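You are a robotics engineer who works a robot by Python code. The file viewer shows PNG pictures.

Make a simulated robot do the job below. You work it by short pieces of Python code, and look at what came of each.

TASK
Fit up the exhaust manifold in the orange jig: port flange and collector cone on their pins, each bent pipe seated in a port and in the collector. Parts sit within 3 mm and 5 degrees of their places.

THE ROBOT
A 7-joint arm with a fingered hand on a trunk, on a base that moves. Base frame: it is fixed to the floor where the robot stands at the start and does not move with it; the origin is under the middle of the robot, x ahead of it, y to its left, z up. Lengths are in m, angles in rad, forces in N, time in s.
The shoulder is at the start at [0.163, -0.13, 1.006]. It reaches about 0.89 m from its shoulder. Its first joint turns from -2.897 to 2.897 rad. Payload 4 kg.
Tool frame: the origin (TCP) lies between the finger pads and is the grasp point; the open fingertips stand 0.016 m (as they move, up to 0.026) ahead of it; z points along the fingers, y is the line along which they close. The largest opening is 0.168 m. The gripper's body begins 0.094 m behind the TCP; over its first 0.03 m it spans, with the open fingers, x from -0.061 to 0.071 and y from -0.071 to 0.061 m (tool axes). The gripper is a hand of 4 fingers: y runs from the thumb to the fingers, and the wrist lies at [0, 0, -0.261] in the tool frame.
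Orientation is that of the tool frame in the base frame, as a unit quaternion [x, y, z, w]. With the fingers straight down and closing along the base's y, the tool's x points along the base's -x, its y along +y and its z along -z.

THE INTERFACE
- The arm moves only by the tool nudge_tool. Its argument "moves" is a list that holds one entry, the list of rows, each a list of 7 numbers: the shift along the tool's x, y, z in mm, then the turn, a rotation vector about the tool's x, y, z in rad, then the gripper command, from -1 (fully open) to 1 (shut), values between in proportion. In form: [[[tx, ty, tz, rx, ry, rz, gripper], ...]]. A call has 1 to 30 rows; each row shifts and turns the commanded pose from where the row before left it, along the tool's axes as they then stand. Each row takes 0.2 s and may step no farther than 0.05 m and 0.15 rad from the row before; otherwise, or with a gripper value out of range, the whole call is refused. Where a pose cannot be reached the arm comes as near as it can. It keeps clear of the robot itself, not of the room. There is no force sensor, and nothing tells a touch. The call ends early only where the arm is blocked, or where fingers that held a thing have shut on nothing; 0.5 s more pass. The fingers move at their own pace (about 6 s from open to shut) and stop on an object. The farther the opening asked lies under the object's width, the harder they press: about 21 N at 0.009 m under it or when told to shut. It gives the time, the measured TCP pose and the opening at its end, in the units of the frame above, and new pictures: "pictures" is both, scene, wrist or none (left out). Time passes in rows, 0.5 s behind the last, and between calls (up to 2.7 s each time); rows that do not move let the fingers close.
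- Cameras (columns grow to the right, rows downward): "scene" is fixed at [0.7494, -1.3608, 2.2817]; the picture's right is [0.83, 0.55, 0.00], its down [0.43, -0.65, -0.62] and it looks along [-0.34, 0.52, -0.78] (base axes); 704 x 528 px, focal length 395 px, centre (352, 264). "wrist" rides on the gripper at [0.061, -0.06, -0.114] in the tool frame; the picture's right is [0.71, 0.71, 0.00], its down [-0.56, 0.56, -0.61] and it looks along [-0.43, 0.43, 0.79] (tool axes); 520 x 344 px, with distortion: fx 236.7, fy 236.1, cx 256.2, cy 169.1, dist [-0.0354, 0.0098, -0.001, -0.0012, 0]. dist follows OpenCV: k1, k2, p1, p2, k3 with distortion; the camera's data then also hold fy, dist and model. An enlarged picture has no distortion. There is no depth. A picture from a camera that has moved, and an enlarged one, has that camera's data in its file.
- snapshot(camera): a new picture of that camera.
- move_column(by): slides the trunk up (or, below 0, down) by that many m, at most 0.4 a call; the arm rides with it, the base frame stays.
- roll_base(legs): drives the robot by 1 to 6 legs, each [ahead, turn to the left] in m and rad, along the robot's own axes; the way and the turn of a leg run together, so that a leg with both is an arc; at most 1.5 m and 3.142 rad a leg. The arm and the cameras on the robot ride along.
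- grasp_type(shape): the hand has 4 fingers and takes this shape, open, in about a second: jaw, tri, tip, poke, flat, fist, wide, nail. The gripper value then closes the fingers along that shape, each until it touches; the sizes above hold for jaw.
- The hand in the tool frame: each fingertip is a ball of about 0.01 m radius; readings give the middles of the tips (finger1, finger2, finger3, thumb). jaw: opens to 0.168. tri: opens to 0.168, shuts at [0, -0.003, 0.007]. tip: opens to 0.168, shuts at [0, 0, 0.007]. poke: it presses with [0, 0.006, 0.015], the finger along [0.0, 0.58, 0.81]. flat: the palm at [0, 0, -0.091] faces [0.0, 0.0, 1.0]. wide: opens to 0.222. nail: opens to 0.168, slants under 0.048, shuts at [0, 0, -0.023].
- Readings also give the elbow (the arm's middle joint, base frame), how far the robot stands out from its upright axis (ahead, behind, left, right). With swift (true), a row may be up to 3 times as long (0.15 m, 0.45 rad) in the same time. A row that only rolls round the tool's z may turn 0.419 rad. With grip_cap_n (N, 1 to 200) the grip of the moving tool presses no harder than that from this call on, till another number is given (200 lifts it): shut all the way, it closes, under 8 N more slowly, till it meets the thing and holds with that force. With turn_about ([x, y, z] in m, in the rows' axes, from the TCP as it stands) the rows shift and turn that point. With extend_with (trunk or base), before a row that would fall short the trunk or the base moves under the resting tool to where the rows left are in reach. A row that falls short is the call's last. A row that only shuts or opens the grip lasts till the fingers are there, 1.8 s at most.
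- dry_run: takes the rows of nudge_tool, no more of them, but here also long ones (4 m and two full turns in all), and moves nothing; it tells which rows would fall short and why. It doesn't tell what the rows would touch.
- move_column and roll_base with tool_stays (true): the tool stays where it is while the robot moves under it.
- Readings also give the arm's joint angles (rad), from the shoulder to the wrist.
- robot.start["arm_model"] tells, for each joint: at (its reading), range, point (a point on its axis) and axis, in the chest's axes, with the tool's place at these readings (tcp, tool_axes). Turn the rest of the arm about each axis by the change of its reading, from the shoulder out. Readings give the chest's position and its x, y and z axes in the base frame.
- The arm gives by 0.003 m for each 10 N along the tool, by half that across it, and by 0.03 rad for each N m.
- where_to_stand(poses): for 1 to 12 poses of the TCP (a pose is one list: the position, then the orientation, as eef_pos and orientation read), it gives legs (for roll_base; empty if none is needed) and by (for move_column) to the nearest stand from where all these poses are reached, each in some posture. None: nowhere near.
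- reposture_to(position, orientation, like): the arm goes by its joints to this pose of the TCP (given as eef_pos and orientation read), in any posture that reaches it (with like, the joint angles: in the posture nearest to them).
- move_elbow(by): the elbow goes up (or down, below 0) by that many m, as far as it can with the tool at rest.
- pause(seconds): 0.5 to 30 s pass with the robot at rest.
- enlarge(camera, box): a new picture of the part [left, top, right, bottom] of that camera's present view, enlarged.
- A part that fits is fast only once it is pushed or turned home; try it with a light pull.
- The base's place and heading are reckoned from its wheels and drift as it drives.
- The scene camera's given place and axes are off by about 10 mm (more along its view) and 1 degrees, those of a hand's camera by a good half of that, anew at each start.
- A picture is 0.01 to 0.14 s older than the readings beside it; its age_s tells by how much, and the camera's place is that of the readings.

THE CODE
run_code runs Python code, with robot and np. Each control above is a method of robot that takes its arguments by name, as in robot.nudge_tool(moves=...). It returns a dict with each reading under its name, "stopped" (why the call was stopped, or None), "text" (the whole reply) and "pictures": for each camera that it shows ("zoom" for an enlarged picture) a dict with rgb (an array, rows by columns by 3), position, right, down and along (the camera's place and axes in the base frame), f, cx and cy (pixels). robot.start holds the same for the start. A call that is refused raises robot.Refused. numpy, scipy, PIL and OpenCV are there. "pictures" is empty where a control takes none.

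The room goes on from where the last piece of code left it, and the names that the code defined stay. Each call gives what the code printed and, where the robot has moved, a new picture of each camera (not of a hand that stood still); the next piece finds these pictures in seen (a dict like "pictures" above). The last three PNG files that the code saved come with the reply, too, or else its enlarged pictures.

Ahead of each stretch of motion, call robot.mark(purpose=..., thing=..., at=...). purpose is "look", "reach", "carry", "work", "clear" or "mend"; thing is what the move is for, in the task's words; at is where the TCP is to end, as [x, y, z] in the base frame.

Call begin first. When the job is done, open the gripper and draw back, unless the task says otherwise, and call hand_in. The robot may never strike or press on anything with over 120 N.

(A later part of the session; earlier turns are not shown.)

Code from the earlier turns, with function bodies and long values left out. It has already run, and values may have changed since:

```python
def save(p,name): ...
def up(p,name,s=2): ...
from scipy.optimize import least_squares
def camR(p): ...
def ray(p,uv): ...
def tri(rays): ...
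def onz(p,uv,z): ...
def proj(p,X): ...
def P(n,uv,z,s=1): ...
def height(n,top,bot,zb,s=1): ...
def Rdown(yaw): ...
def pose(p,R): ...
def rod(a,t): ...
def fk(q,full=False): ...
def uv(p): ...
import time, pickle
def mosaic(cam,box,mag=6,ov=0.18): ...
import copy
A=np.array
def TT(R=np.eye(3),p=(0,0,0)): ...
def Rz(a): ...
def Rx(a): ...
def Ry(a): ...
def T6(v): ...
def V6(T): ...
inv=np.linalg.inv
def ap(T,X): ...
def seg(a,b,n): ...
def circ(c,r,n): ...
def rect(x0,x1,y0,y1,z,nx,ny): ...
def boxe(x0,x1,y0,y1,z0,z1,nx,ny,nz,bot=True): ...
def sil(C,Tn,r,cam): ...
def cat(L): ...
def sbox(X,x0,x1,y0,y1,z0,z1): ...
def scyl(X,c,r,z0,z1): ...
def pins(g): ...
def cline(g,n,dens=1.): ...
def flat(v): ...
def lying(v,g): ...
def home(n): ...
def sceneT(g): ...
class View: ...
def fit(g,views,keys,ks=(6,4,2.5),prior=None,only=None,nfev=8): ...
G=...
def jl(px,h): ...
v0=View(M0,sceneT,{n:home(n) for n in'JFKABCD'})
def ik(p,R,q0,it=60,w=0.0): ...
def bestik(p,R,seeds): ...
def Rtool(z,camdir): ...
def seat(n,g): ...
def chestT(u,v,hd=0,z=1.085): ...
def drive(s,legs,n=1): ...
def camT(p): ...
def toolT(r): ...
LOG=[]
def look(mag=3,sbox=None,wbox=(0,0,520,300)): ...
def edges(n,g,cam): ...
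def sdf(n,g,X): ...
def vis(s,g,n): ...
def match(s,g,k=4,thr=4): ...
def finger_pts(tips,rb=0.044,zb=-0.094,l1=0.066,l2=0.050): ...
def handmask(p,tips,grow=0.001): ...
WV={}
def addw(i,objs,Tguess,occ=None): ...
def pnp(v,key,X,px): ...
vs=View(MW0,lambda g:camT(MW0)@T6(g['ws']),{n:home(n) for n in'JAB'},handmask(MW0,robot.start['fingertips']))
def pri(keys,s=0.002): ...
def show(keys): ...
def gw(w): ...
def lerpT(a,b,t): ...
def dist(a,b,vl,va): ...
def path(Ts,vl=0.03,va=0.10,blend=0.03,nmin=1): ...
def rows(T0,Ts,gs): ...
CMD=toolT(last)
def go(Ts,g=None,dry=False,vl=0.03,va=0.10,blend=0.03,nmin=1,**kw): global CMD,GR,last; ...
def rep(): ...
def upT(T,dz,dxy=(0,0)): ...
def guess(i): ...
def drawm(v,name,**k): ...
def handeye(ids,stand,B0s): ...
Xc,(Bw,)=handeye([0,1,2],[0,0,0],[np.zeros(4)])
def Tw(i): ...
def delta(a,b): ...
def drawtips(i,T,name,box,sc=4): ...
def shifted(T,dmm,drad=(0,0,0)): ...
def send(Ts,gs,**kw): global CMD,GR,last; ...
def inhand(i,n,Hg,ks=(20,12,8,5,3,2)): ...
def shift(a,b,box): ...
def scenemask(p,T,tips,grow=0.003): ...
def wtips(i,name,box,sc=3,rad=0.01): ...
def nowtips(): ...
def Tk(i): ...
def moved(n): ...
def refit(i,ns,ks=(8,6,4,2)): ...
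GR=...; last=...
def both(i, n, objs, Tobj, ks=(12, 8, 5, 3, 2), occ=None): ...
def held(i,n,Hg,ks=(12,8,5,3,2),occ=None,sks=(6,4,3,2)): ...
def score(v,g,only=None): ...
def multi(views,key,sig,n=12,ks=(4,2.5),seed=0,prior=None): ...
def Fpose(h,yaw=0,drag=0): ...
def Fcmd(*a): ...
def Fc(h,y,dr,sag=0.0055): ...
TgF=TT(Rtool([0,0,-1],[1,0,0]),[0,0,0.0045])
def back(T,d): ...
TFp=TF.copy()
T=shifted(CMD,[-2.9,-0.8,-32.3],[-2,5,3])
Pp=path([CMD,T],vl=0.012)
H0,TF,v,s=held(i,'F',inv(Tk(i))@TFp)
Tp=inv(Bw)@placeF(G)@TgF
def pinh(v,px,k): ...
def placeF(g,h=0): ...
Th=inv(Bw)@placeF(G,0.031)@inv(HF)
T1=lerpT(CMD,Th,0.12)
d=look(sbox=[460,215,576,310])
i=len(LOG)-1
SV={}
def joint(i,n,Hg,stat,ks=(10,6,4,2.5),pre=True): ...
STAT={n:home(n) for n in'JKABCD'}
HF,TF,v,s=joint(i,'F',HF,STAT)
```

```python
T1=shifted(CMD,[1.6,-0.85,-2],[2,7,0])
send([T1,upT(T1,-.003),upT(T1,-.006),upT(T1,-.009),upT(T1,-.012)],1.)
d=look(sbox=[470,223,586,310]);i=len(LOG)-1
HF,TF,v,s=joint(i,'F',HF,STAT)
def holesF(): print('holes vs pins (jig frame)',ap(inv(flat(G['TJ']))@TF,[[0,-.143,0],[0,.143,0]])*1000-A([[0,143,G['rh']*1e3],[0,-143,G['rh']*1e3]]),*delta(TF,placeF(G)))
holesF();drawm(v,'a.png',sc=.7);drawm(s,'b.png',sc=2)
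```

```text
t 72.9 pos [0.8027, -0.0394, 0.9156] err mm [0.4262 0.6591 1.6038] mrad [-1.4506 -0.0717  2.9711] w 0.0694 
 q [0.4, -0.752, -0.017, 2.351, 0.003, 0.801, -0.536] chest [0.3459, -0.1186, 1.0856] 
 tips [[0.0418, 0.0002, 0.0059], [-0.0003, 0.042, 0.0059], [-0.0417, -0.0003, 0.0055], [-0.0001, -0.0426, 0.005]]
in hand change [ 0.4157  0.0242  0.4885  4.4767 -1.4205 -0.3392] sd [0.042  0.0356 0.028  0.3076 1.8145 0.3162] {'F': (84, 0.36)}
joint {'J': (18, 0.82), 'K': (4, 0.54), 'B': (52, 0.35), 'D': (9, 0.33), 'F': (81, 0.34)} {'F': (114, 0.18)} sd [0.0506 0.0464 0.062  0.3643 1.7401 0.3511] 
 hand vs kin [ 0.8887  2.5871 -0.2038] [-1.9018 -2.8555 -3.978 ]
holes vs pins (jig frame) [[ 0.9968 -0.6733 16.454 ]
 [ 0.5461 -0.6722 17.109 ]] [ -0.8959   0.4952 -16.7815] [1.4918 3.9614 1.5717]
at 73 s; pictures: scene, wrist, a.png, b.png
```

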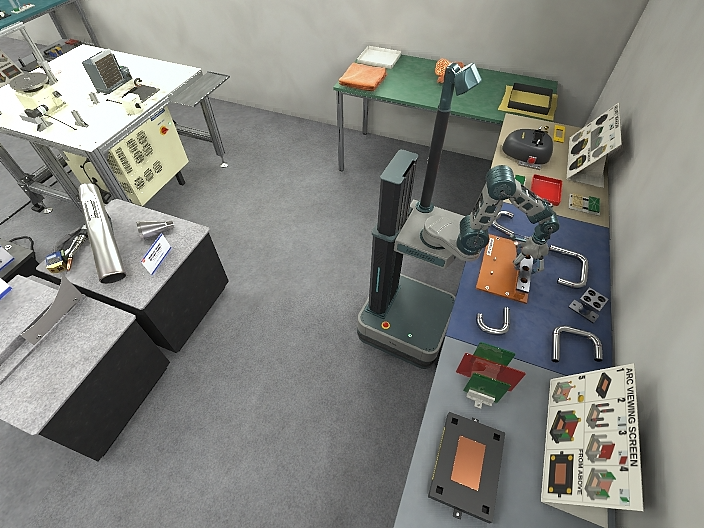

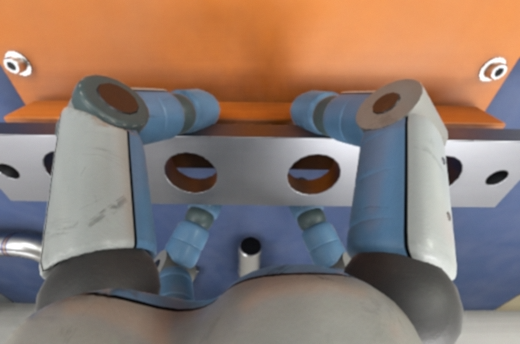

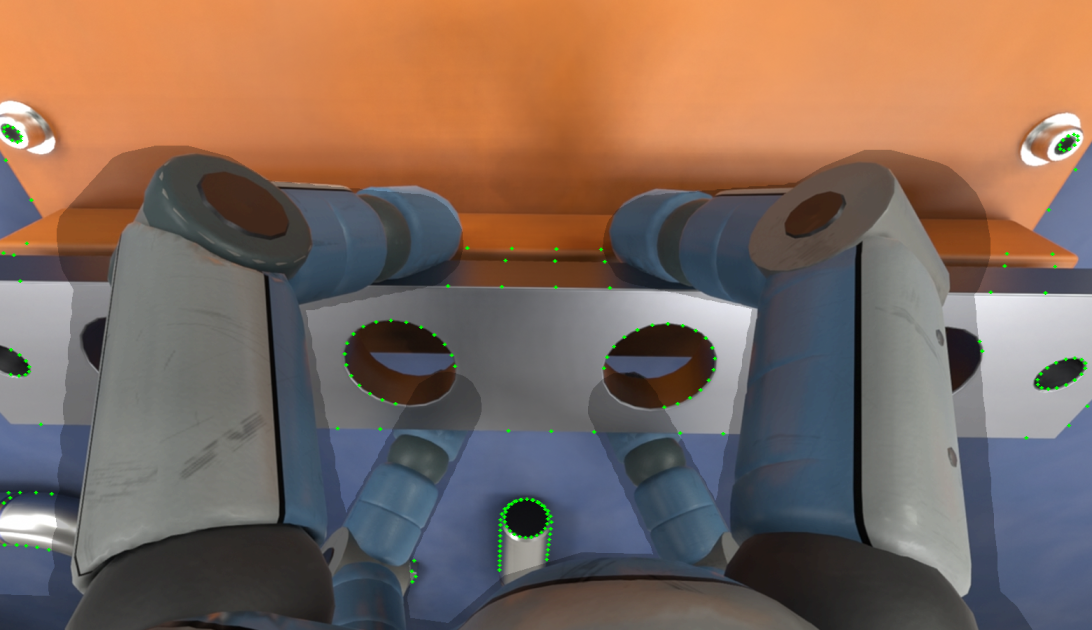

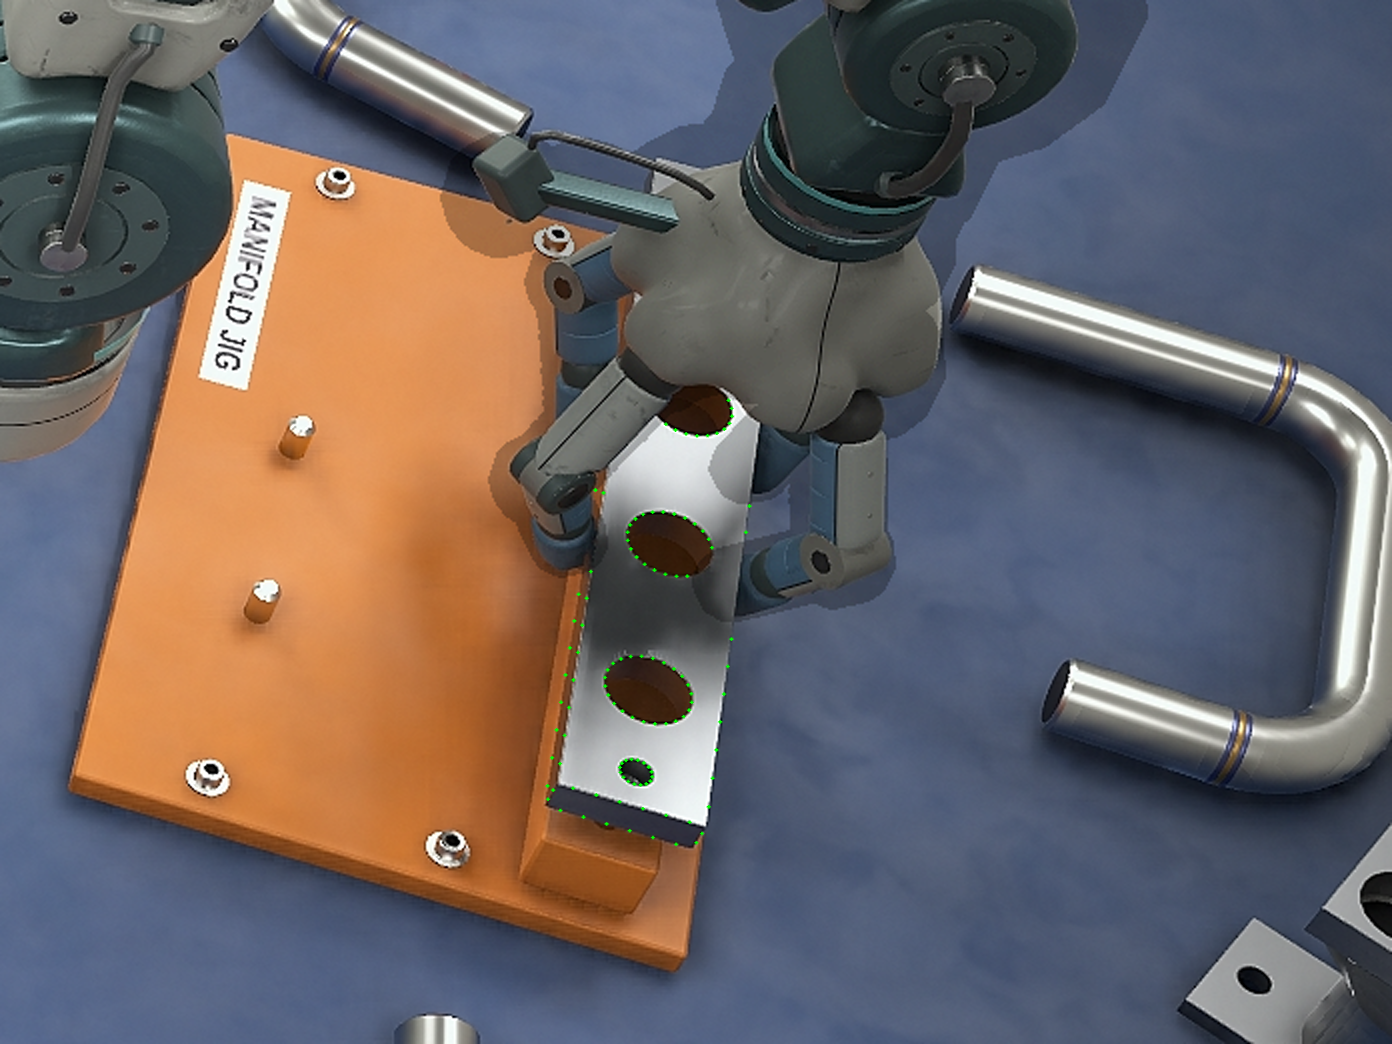

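```python
T1=shifted(CMD,[-0.7,0.4,-2],[1,2,1])
send([upT(T1,-z) for z in(0,.004,.008,.012,.015,.017)],1.)
d=look(sbox=[470,223,586,310]);i=len(LOG)-1
HF,TF,v,s=joint(i,'F',HF,STAT)
holesF();drawm(v,'a.png',sc=.7);drawm(s,'b.png',sc=2)
```

```text
t 74.6 pos [0.8023, -0.0392, 0.8986] err mm [0.7262 0.4591 3.6038] mrad [-1.095  -4.5592  1.9721] w 0.0679 
 q [0.396, -0.75, 0.028, 2.375, 0.003, 0.73, -0.534] chest [0.3462, -0.12, 1.0859] 
 tips [[0.0418, 0.0002, 0.0059], [-0.0009, 0.0411, 0.0058], [-0.0401, -0.0002, 0.0052], [0.0, -0.0413, 0.0058]]
in hand change [ 0.0106  0.1109  1.6457  1.0369 -2.1704 -0.3378] sd [0.0417 0.0357 0.0305 0.3462 1.7589 0.2958] {'F': (84, 0.37)}
joint {'J': (1, 0.48), 'B': (44, 0.29), 'D': (8, 0.13), 'F': (73, 0.35)} {'F': (101, 0.22)} sd [0.0924 0.107  0.1406 0.4412 1.876  0.58  ] 
 hand vs kin [-0.7794  1.6456  1.4886] [-1.9391 -1.081  -3.4992]
holes vs pins (jig frame) [[ 0.5816 -0.1651  2.2218]
 [ 0.5351 -0.1651  2.3069]] [-0.5806  0.0438 -2.2643] [0.0205 1.3169 0.1625]
at 75 s; pictures: scene, wrist, a.png, b.png
```

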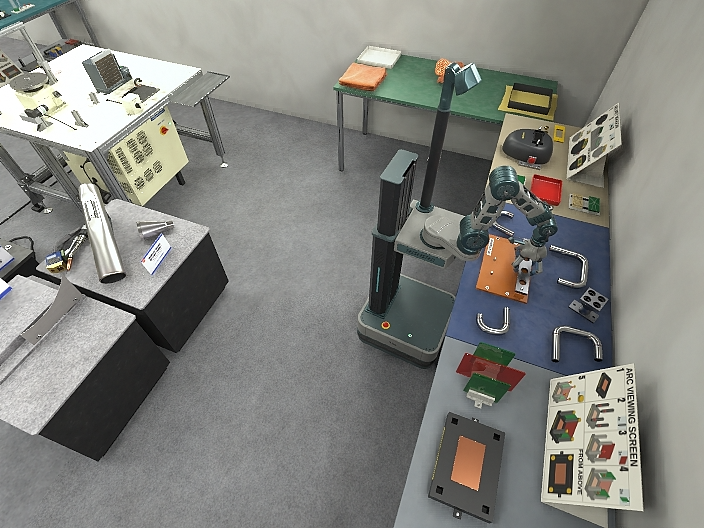

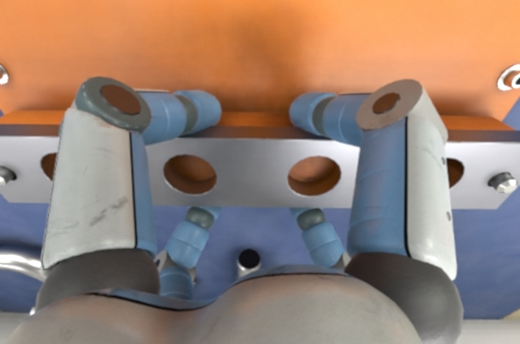

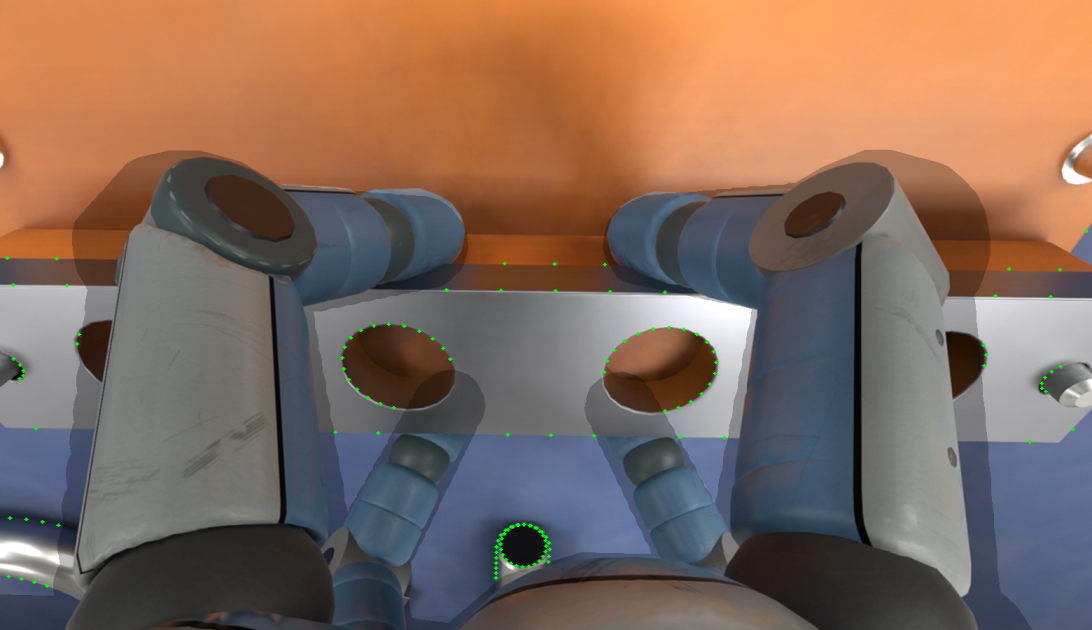

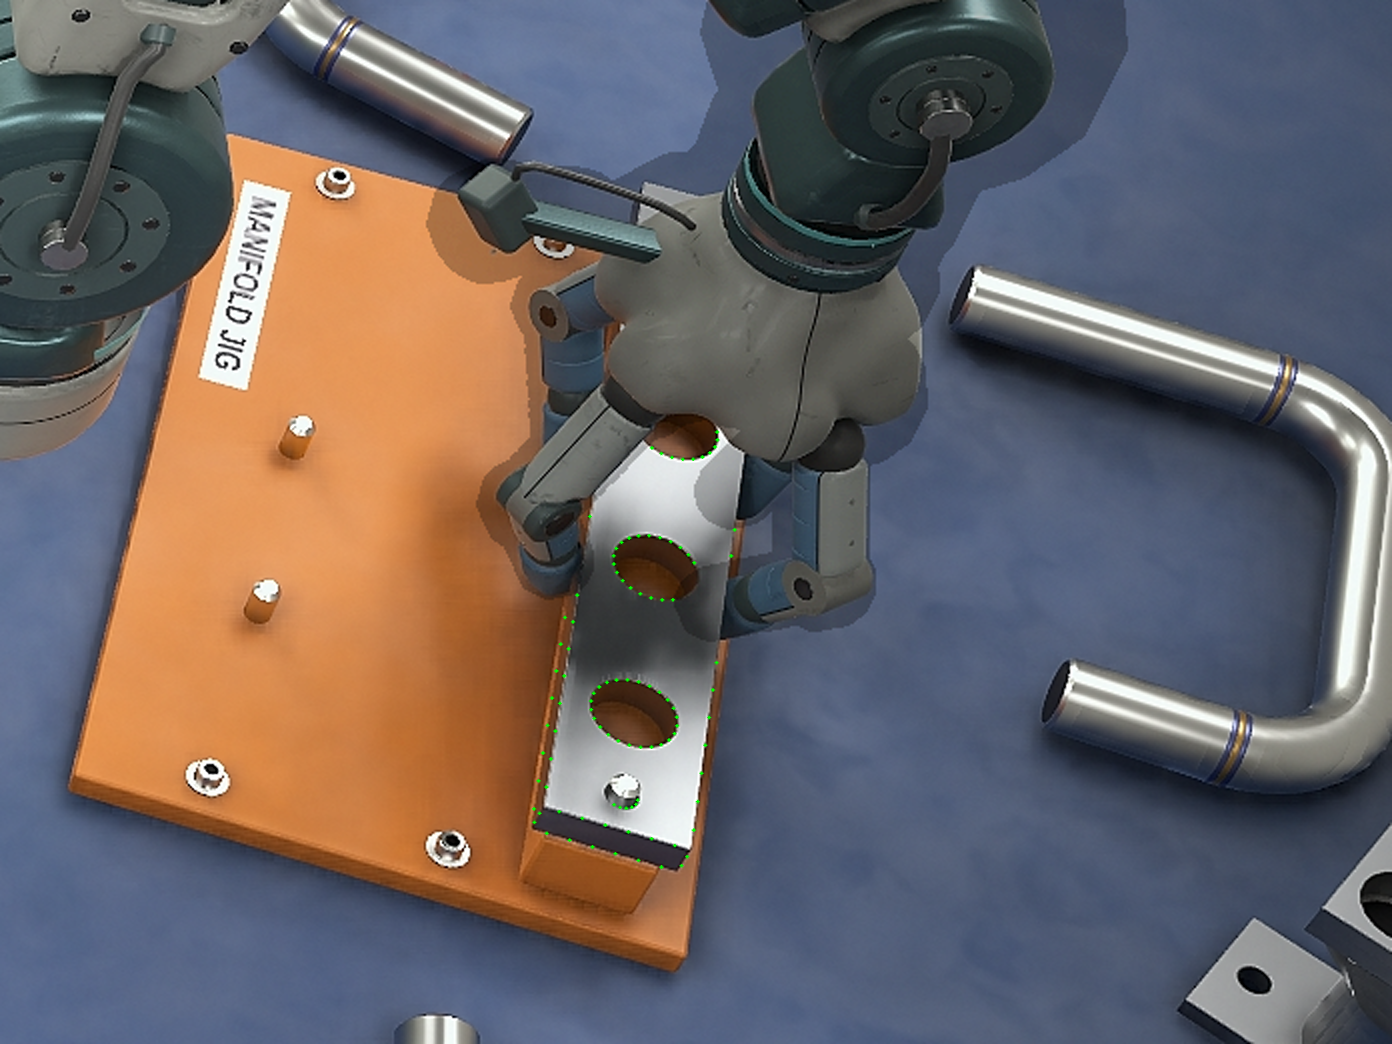

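```python
_edges1=edges;_sdf1=sdf
def edges(n,g,cam):
    if n!='J': return _edges1(n,g,cam)
    L=[];p=g['rho']
    for a,b in rect(g['px0']+p,g['px1']-p,g['py0']+p,g['py1']-p,g['ph']-p,20,30)+rect(-g['rw']+p,g['rw']-p,-g['rl']+p,g['rl']-p,g['rh']-p,12,30): L+=sil(a,b,p,cam)
    L+=rect(-g['rw'],g['rw'],-g['rl'],g['rl'],g['ph'],12,30)
    L+=rect(g['lx0'],g['lx1'],g['ly0'],g['ly1'],g['lz'],6,14)
    L+=[circ((x,y,g['sh']),g['sr'],12) for x in(g['sx0'],g['sx1']) for y in(g['sy0'],g['sy1'])]
    L+=[circ((x,y,g['wz']),g['wr'],20) for x in(g['sx0'],g['sx1']) for y in(g['sy0'],g['sy1'])]
    for x,y,z,h in pins(g): L+=sil(*seg((x,y,z+0.002),(x,y,z+h-0.004),5),g['pr'],cam)
    return cat(L)
def rbox(X,x0,x1,y0,y1,z0,z1,p):
    q=np.maximum(A([x0,y0,z0])-X,X-A([x1,y1,z1]))+p;return np.linalg.norm(np.maximum(q,0),axis=-1)+np.minimum(q.max(-1),0)-p
def sdf(n,g,X):
    if n!='J': return _sdf1(n,g,X)
    d=np.minimum(rbox(X,g['px0'],g['px1'],g['py0'],g['py1'],-0.01,g['ph'],g['rho']),rbox(X,-g['rw'],g['rw'],-g['rl'],g['rl'],0,g['rh'],g['rho']))
    for x,y,z,h in pins(g): d=np.minimum(d,scyl(X,(x,y),g['pr'],0,z+h))
    for x in(g['sx0'],g['sx1']):
        for y in(g['sy0'],g['sy1']): d=np.minimum(d,scyl(X,(x,y),0.0052,0,g['sh']))
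    return d
Gb=copy.deepcopy(G)
G.update(rho=.002,ph=.0113,lz=.0116,wz=.0122,wr=.0076,rw=.02,rl=.1603,rh=.0387,pin1=.021,pin2=.0147,px0=-.175,px1=.04,py0=-.17,py1=.17)
print(list(WV))
ids=[0,1,13,14,20,21];vv=[v0,vs]+[WV[j] for j in ids]
fj='px0 px1 py0 py1 ph rw rl rh rho lz wz wr lx0 lx1 ly0 ly1 sx0 sx1 sy0 sy1 sr sh'.split();pf=pri(fj)
t0=time.time();sd=fit(G,vv,['TJ','ws']+[f'w{j}' for j in ids]+fj,ks=(5,4,3,2),prior=lambda h:np.r_[pf(h),(h['lz']-h['ph']-.0003)/.0002],nfev=5);print(time.time()-t0)
show(fj+['TJ']);print({k:sd[k].round(2).tolist() for k in fj});print([x.stat(G) for x in vv])
WV[13].draw(G,'a.png',(1100,0,1560,700),1.6);v0.draw(G,'b.png',(80,220,470,670),3)
z=robot.enlarge(camera='scene',box=[508,280,540,304])['pictures']['zoom'];up(z,'c.png')
```

```text
[0, 1, 2, 3, 4, 5, 6, 7, 9, 10, 13, 14, 20, 21, 22]
28.736324071884155
{'px0': -174.4, 'px1': 40.1, 'py0': -169.79, 'py1': 169.4, 'ph': 10.65, 'rw': 19.31, 'rl': 159.55, 'rh': 38.73, 'rho': -0.0, 'lz': 11.81, 'wz': 12.74, 'wr': 7.5, 'lx0': -163.7, 'lx1': -145.45, 'ly0': 34.57, 'ly1': 144.88, 'sx0': -129.54, 'sx1': -44.59, 'sy0': -154.89, 'sy1': 154.74, 'sr': 2.52, 'sh': 18.22, 'TJ': [793.75, -33.51, 211.19]}
{'px0': [0.05], 'px1': [0.04], 'py0': [0.04], 'py1': [0.04], 'ph': [0.04], 'rw': [0.02], 'rl': [0.03], 'rh': [0.04], 'rho': [0.01], 'lz': [0.07], 'wz': [0.05], 'wr': [0.01], 'lx0': [0.06], 'lx1': [0.06], 'ly0': [0.08], 'ly1': [0.13], 'sx0': [0.05], 'sx1': [0.03], 'sy0': [0.04], 'sy1': [0.04], 'sr': [0.02], 'sh': [0.04]}
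[{'J': (588, 0.22), 'F': (224, 0.07), 'K': (259, 0.15), 'A': (134, 0.11), 'B': (176, 0.2), 'C': (114, 0.22), 'D': (183, 0.17)}, {'J': (463, 0.26), 'A': (36, 0.46), 'B': (75, 0.18)}, {'J': (284, 0.19), 'K': (252, 0.3), 'A': (9, 0.19), 'B': (116, 0.14), 'C': (53, 0.28), 'D': (108, 0.22)}, {'J': (202, 0.26), 'F': (150, 0.29), 'K': (40, 0.16), 'B': (102, 0.19)}, {'F': (67, 0.58), 'J': (98, 0.31), 'A': (22, 0.78)}, {'F': (52, 0.63), 'J': (78, 0.38), 'A': (16, 0.26)}, {'J': (92, 0.34), 'K': (3, 0.65), 'B': (60, 0.51), 'D': (15, 0.22), 'F': (81, 0.5)}, {'J': (78, 0.27), 'K': (4, 0.69), 'B': (52, 0.5), 'D': (9, 0.24), 'F': (75, 0.57)}]
at 75 s; pictures: a.png, b.png, c.png
```

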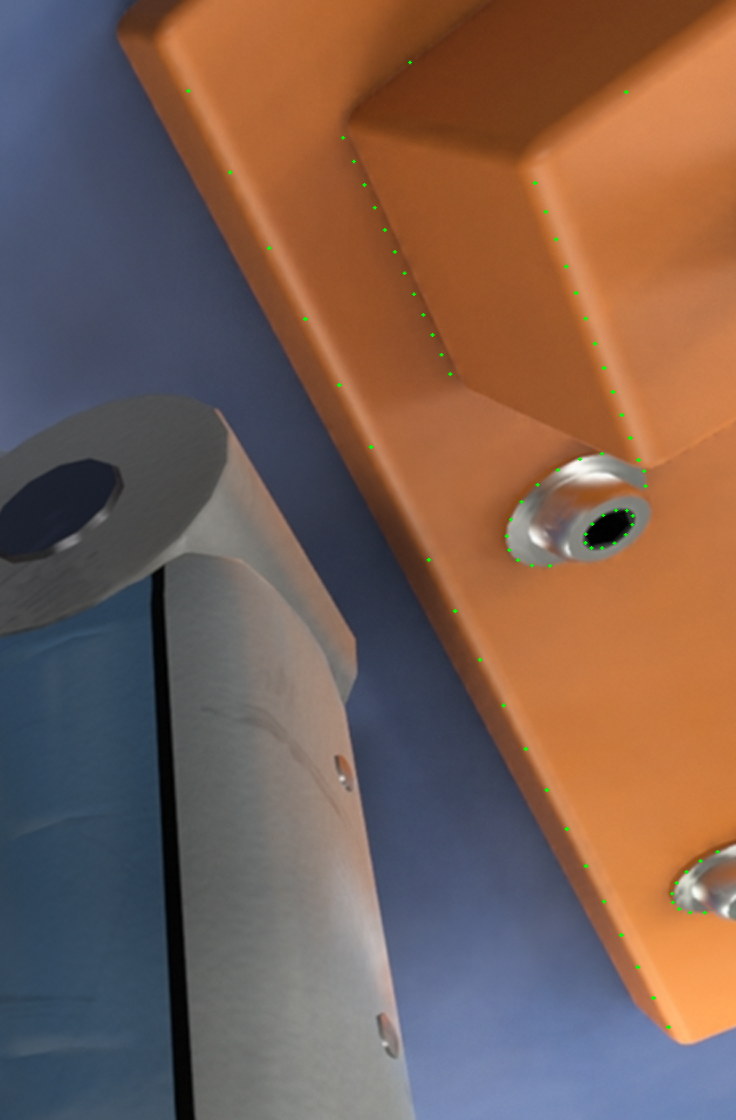

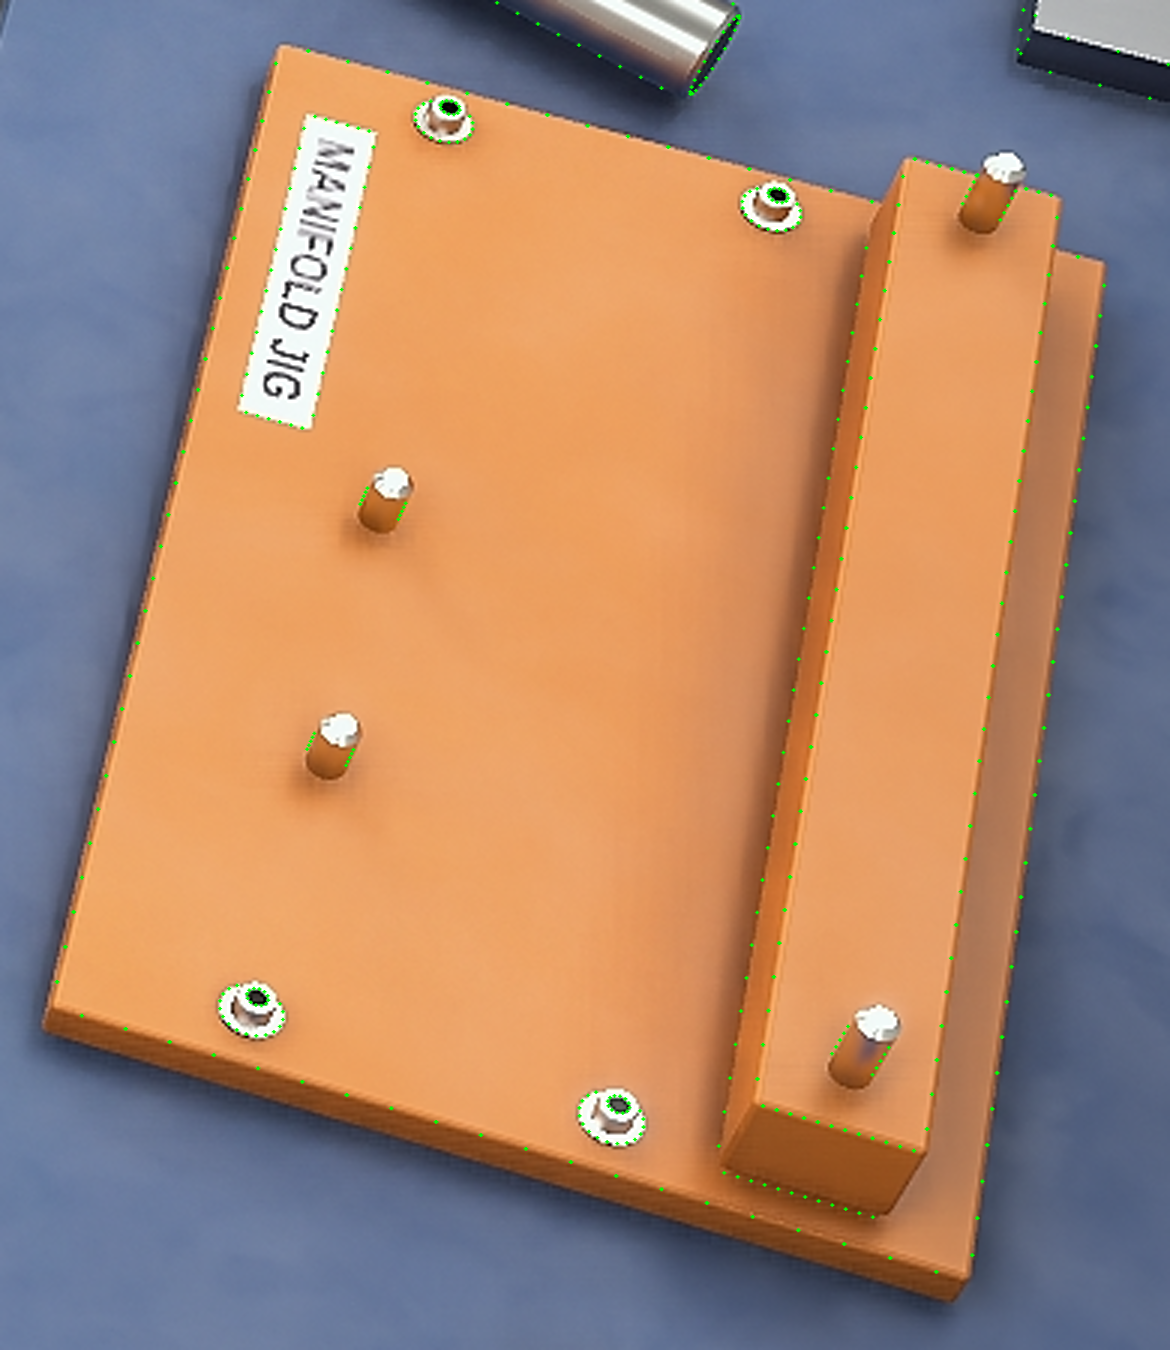

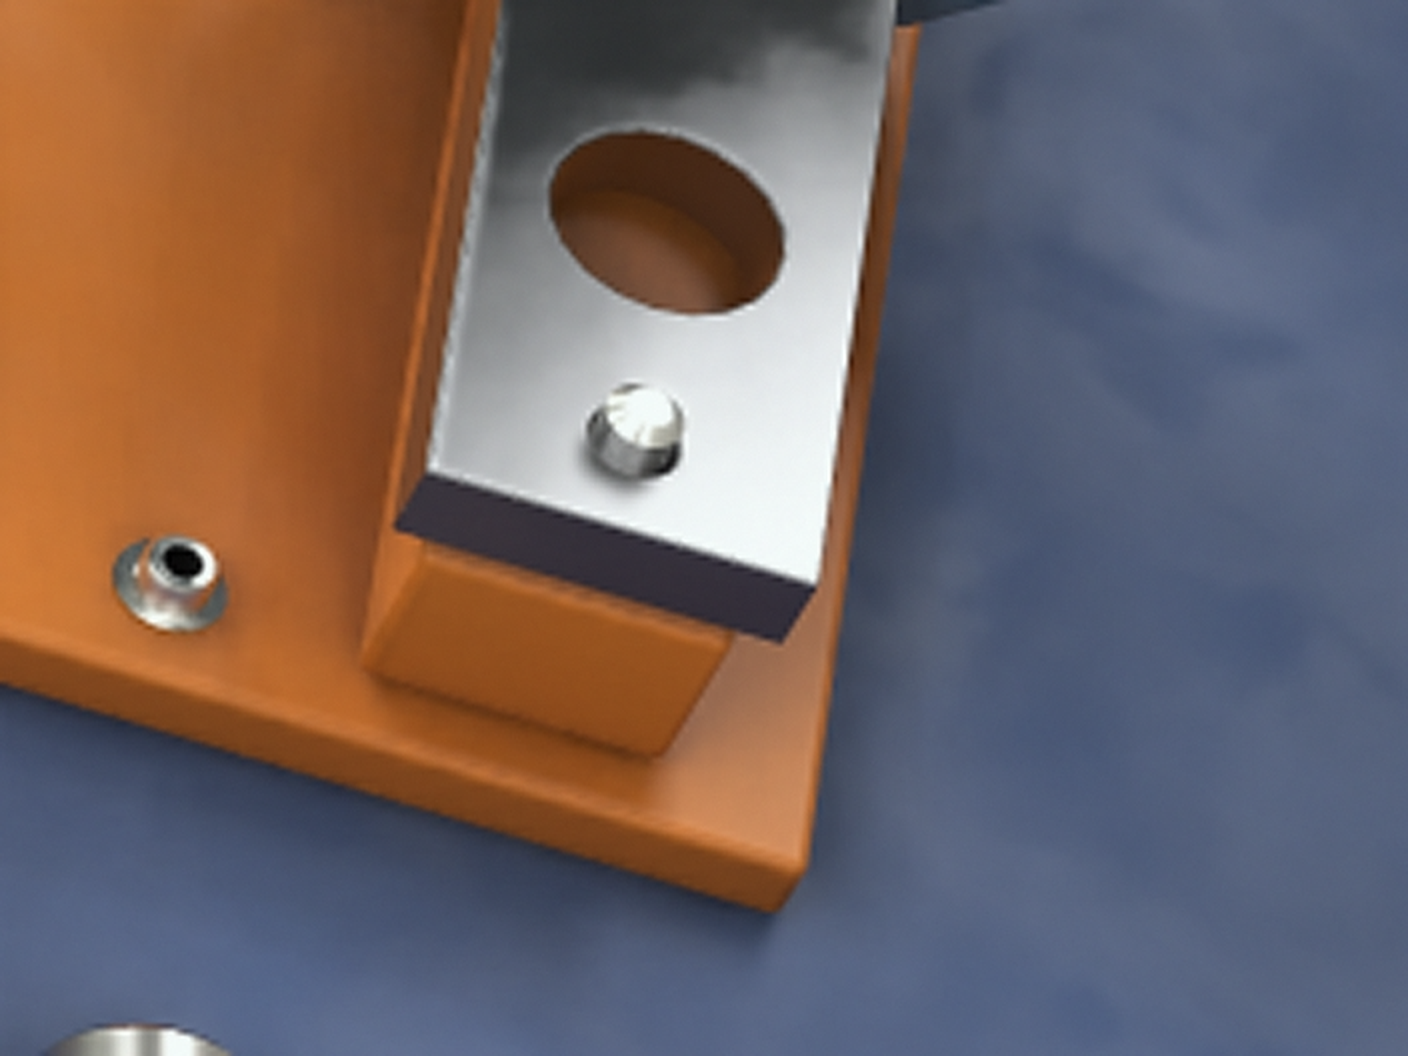

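```python
def edges(n,g,cam):
    if n!='J': return _edges1(n,g,cam)
    L=[];p=g['rho']
    for a,b in rect(g['px0']+p,g['px1']-p,g['py0']+p,g['py1']-p,g['ph']-p,20,30)+rect(-g['rw']+p,g['rw']-p,-g['rl']+p,g['rl']-p,g['rh']-p,12,30): L+=sil(a,b,p,cam)
    L+=rect(g['lx0'],g['lx1'],g['ly0'],g['ly1'],g['lz'],6,14)
    L+=[circ((x,y,g['sh']),g['sr'],12) for x in(g['sx0'],g['sx1']) for y in(g['sy0'],g['sy1'])]
    L+=[circ((x,y,g['wz']),g['wr'],20) for x in(g['sx0'],g['sx1']) for y in(g['sy0'],g['sy1'])]
    for x,y,z,h in pins(g): L+=sil(*seg((x,y,z+0.002),(x,y,z+h-0.004),5),g['pr'],cam)
    return cat(L)
G.update(rho=.002,ph=.012,lz=.0122,wz=.013,rw=.02,rl=.16,rh=.04,pin1=.020,pin2=.014,px0=-.175,px1=.04,py0=-.17,py1=.17,sx0=-.13,sx1=-.045,sy0=-.155,sy1=.155)
ids=[0,1];vv=[v0,vs]+[WV[j] for j in ids];fj='rho lz wz wr lx0 lx1 ly0 ly1 sr sh'.split();pf=pri(fj,0.0005)
sd=fit(G,vv,['TJ','ws']+[f'w{j}' for j in ids]+fj,ks=(4,3,2),prior=pf,nfev=5);show(fj+['TJ']);print([x.stat(G) for x in vv])
TgK=TT(Rtool([0,0,-1],[1,-1,0]),[0,0,0.088]);Tg=inv(Bw)@home('K')(G)@TgK;print('cam azimuth',np.degrees(np.arctan2(*(inv(flat(G['TJ']))[:3,:3]@Tg[:3,:3]@A([1,-1,0]))[1::-1])))
T0=CMD.copy();Ta=upT(Tg,0.04);T1=upT(T0,0.075);T2=lerpT(T1,Ta,0.45);T2[2,3]=Ta[2,3]
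_=go([T1,T2,Ta,Tg],g=gw(.104),dry=True)
```

```text
{'rho': 0.2, 'lz': 12.77, 'wz': 13.86, 'wr': 7.52, 'lx0': -163.94, 'lx1': -145.67, 'ly0': 35.01, 'ly1': 145.29, 'sr': 2.22, 'sh': 19.15, 'TJ': [794.07, -34.18, 212.55]}
[{'J': (458, 0.25), 'F': (224, 0.07), 'K': (259, 0.15), 'A': (134, 0.11), 'B': (176, 0.2), 'C': (114, 0.22), 'D': (183, 0.17)}, {'J': (334, 0.32), 'A': (37, 1.0), 'B': (76, 0.47)}, {'J': (211, 0.38), 'K': (251, 0.31), 'A': (9, 0.19), 'B': (117, 0.17), 'C': (53, 0.23), 'D': (109, 0.26)}, {'J': (125, 0.48), 'F': (150, 0.3), 'K': (42, 0.28), 'B': (101, 0.24)}]
cam azimuth -160.36543252565207
16 every row is in reach
fingertips at the last pose, as now bent (base frame): [[1.047, -0.095, 0.942], [1.097, -0.065, 0.943], [1.127, -0.114, 0.943], [1.078, -0.145, 0.942]]
at 75 s; pictures: scene, wrist
```

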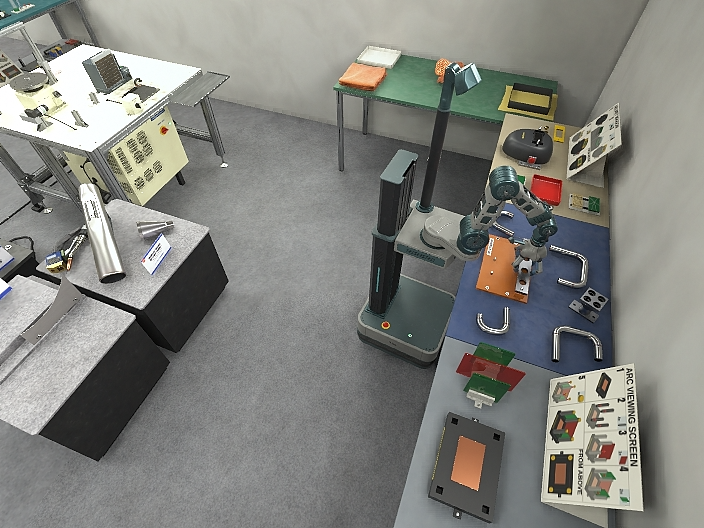

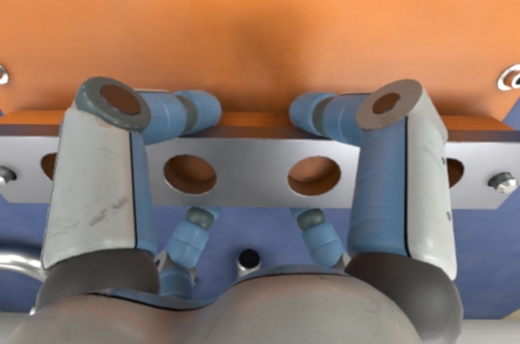

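```python
robot.mark(purpose='clear',thing='port flange',at=[float(x) for x in T1[:3,3]])
if send([CMD],gw(.096)):
    robot.mark(purpose='reach',thing='collector cone',at=[float(x) for x in Tg[:3,3]])
    go([T1,T2,Ta],g=gw(.104),vl=0.035,blend=0.03)
    d=look(sbox=[470,215,630,335]);i=len(LOG)-1
    v=addw(i,{n:home(n) for n in'KBD'},guess(i));fit(G,[v],[f'w{i}'],ks=(12,8,5,3,2));print(v.stat(G))
    print('to grasp',*delta(Tw(i),home('K')(G)@TgK),*delta(Tk(i),home('K')(G)@TgK))
    drawm(v,'a.png');up(d['s'],'b.png')
```

```text
t 75.8 pos [0.8026, -0.0397, 0.8957] err mm [ 1.0262 -0.0409  0.7038] mrad [ 0.8163 -5.1225  4.4577] w 0.0963 
 q [0.396, -0.749, 0.037, 2.379, 0.003, 0.717, -0.534] chest [0.3462, -0.12, 1.0858] 
 tips [[0.0581, -0.0002, 0.006], [0.0005, 0.0567, 0.0062], [-0.0574, 0.0007, 0.0064], [0.0001, -0.058, 0.0073]]
t 78.9 pos [1.0873, -0.104, 0.9872] err mm [0.2349 1.127  1.4467] mrad [-2.2167 -1.7573 -4.4042] w 0.1033 
 q [0.23, -0.178, 0.925, 0.653, 0.068, 1.564, -1.344] chest [0.3461, -0.12, 1.0858] 
 tips [[0.0608, 0.0, 0.0067], [0.0, 0.0604, 0.0062], [-0.062, -0.0006, 0.006], [0.0011, -0.0602, 0.0062]]
{'K': (208, 0.41), 'B': (38, 0.64), 'D': (23, 1.33)}
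to grasp [  0.0197  -1.9471 -40.9583] [0.8428 0.6202 3.187 ] [ -1.4552   1.512  -40.3882] [-0.0799  0.7666  0.9265]
at 79 s; pictures: scene, wrist, a.png, b.png
```

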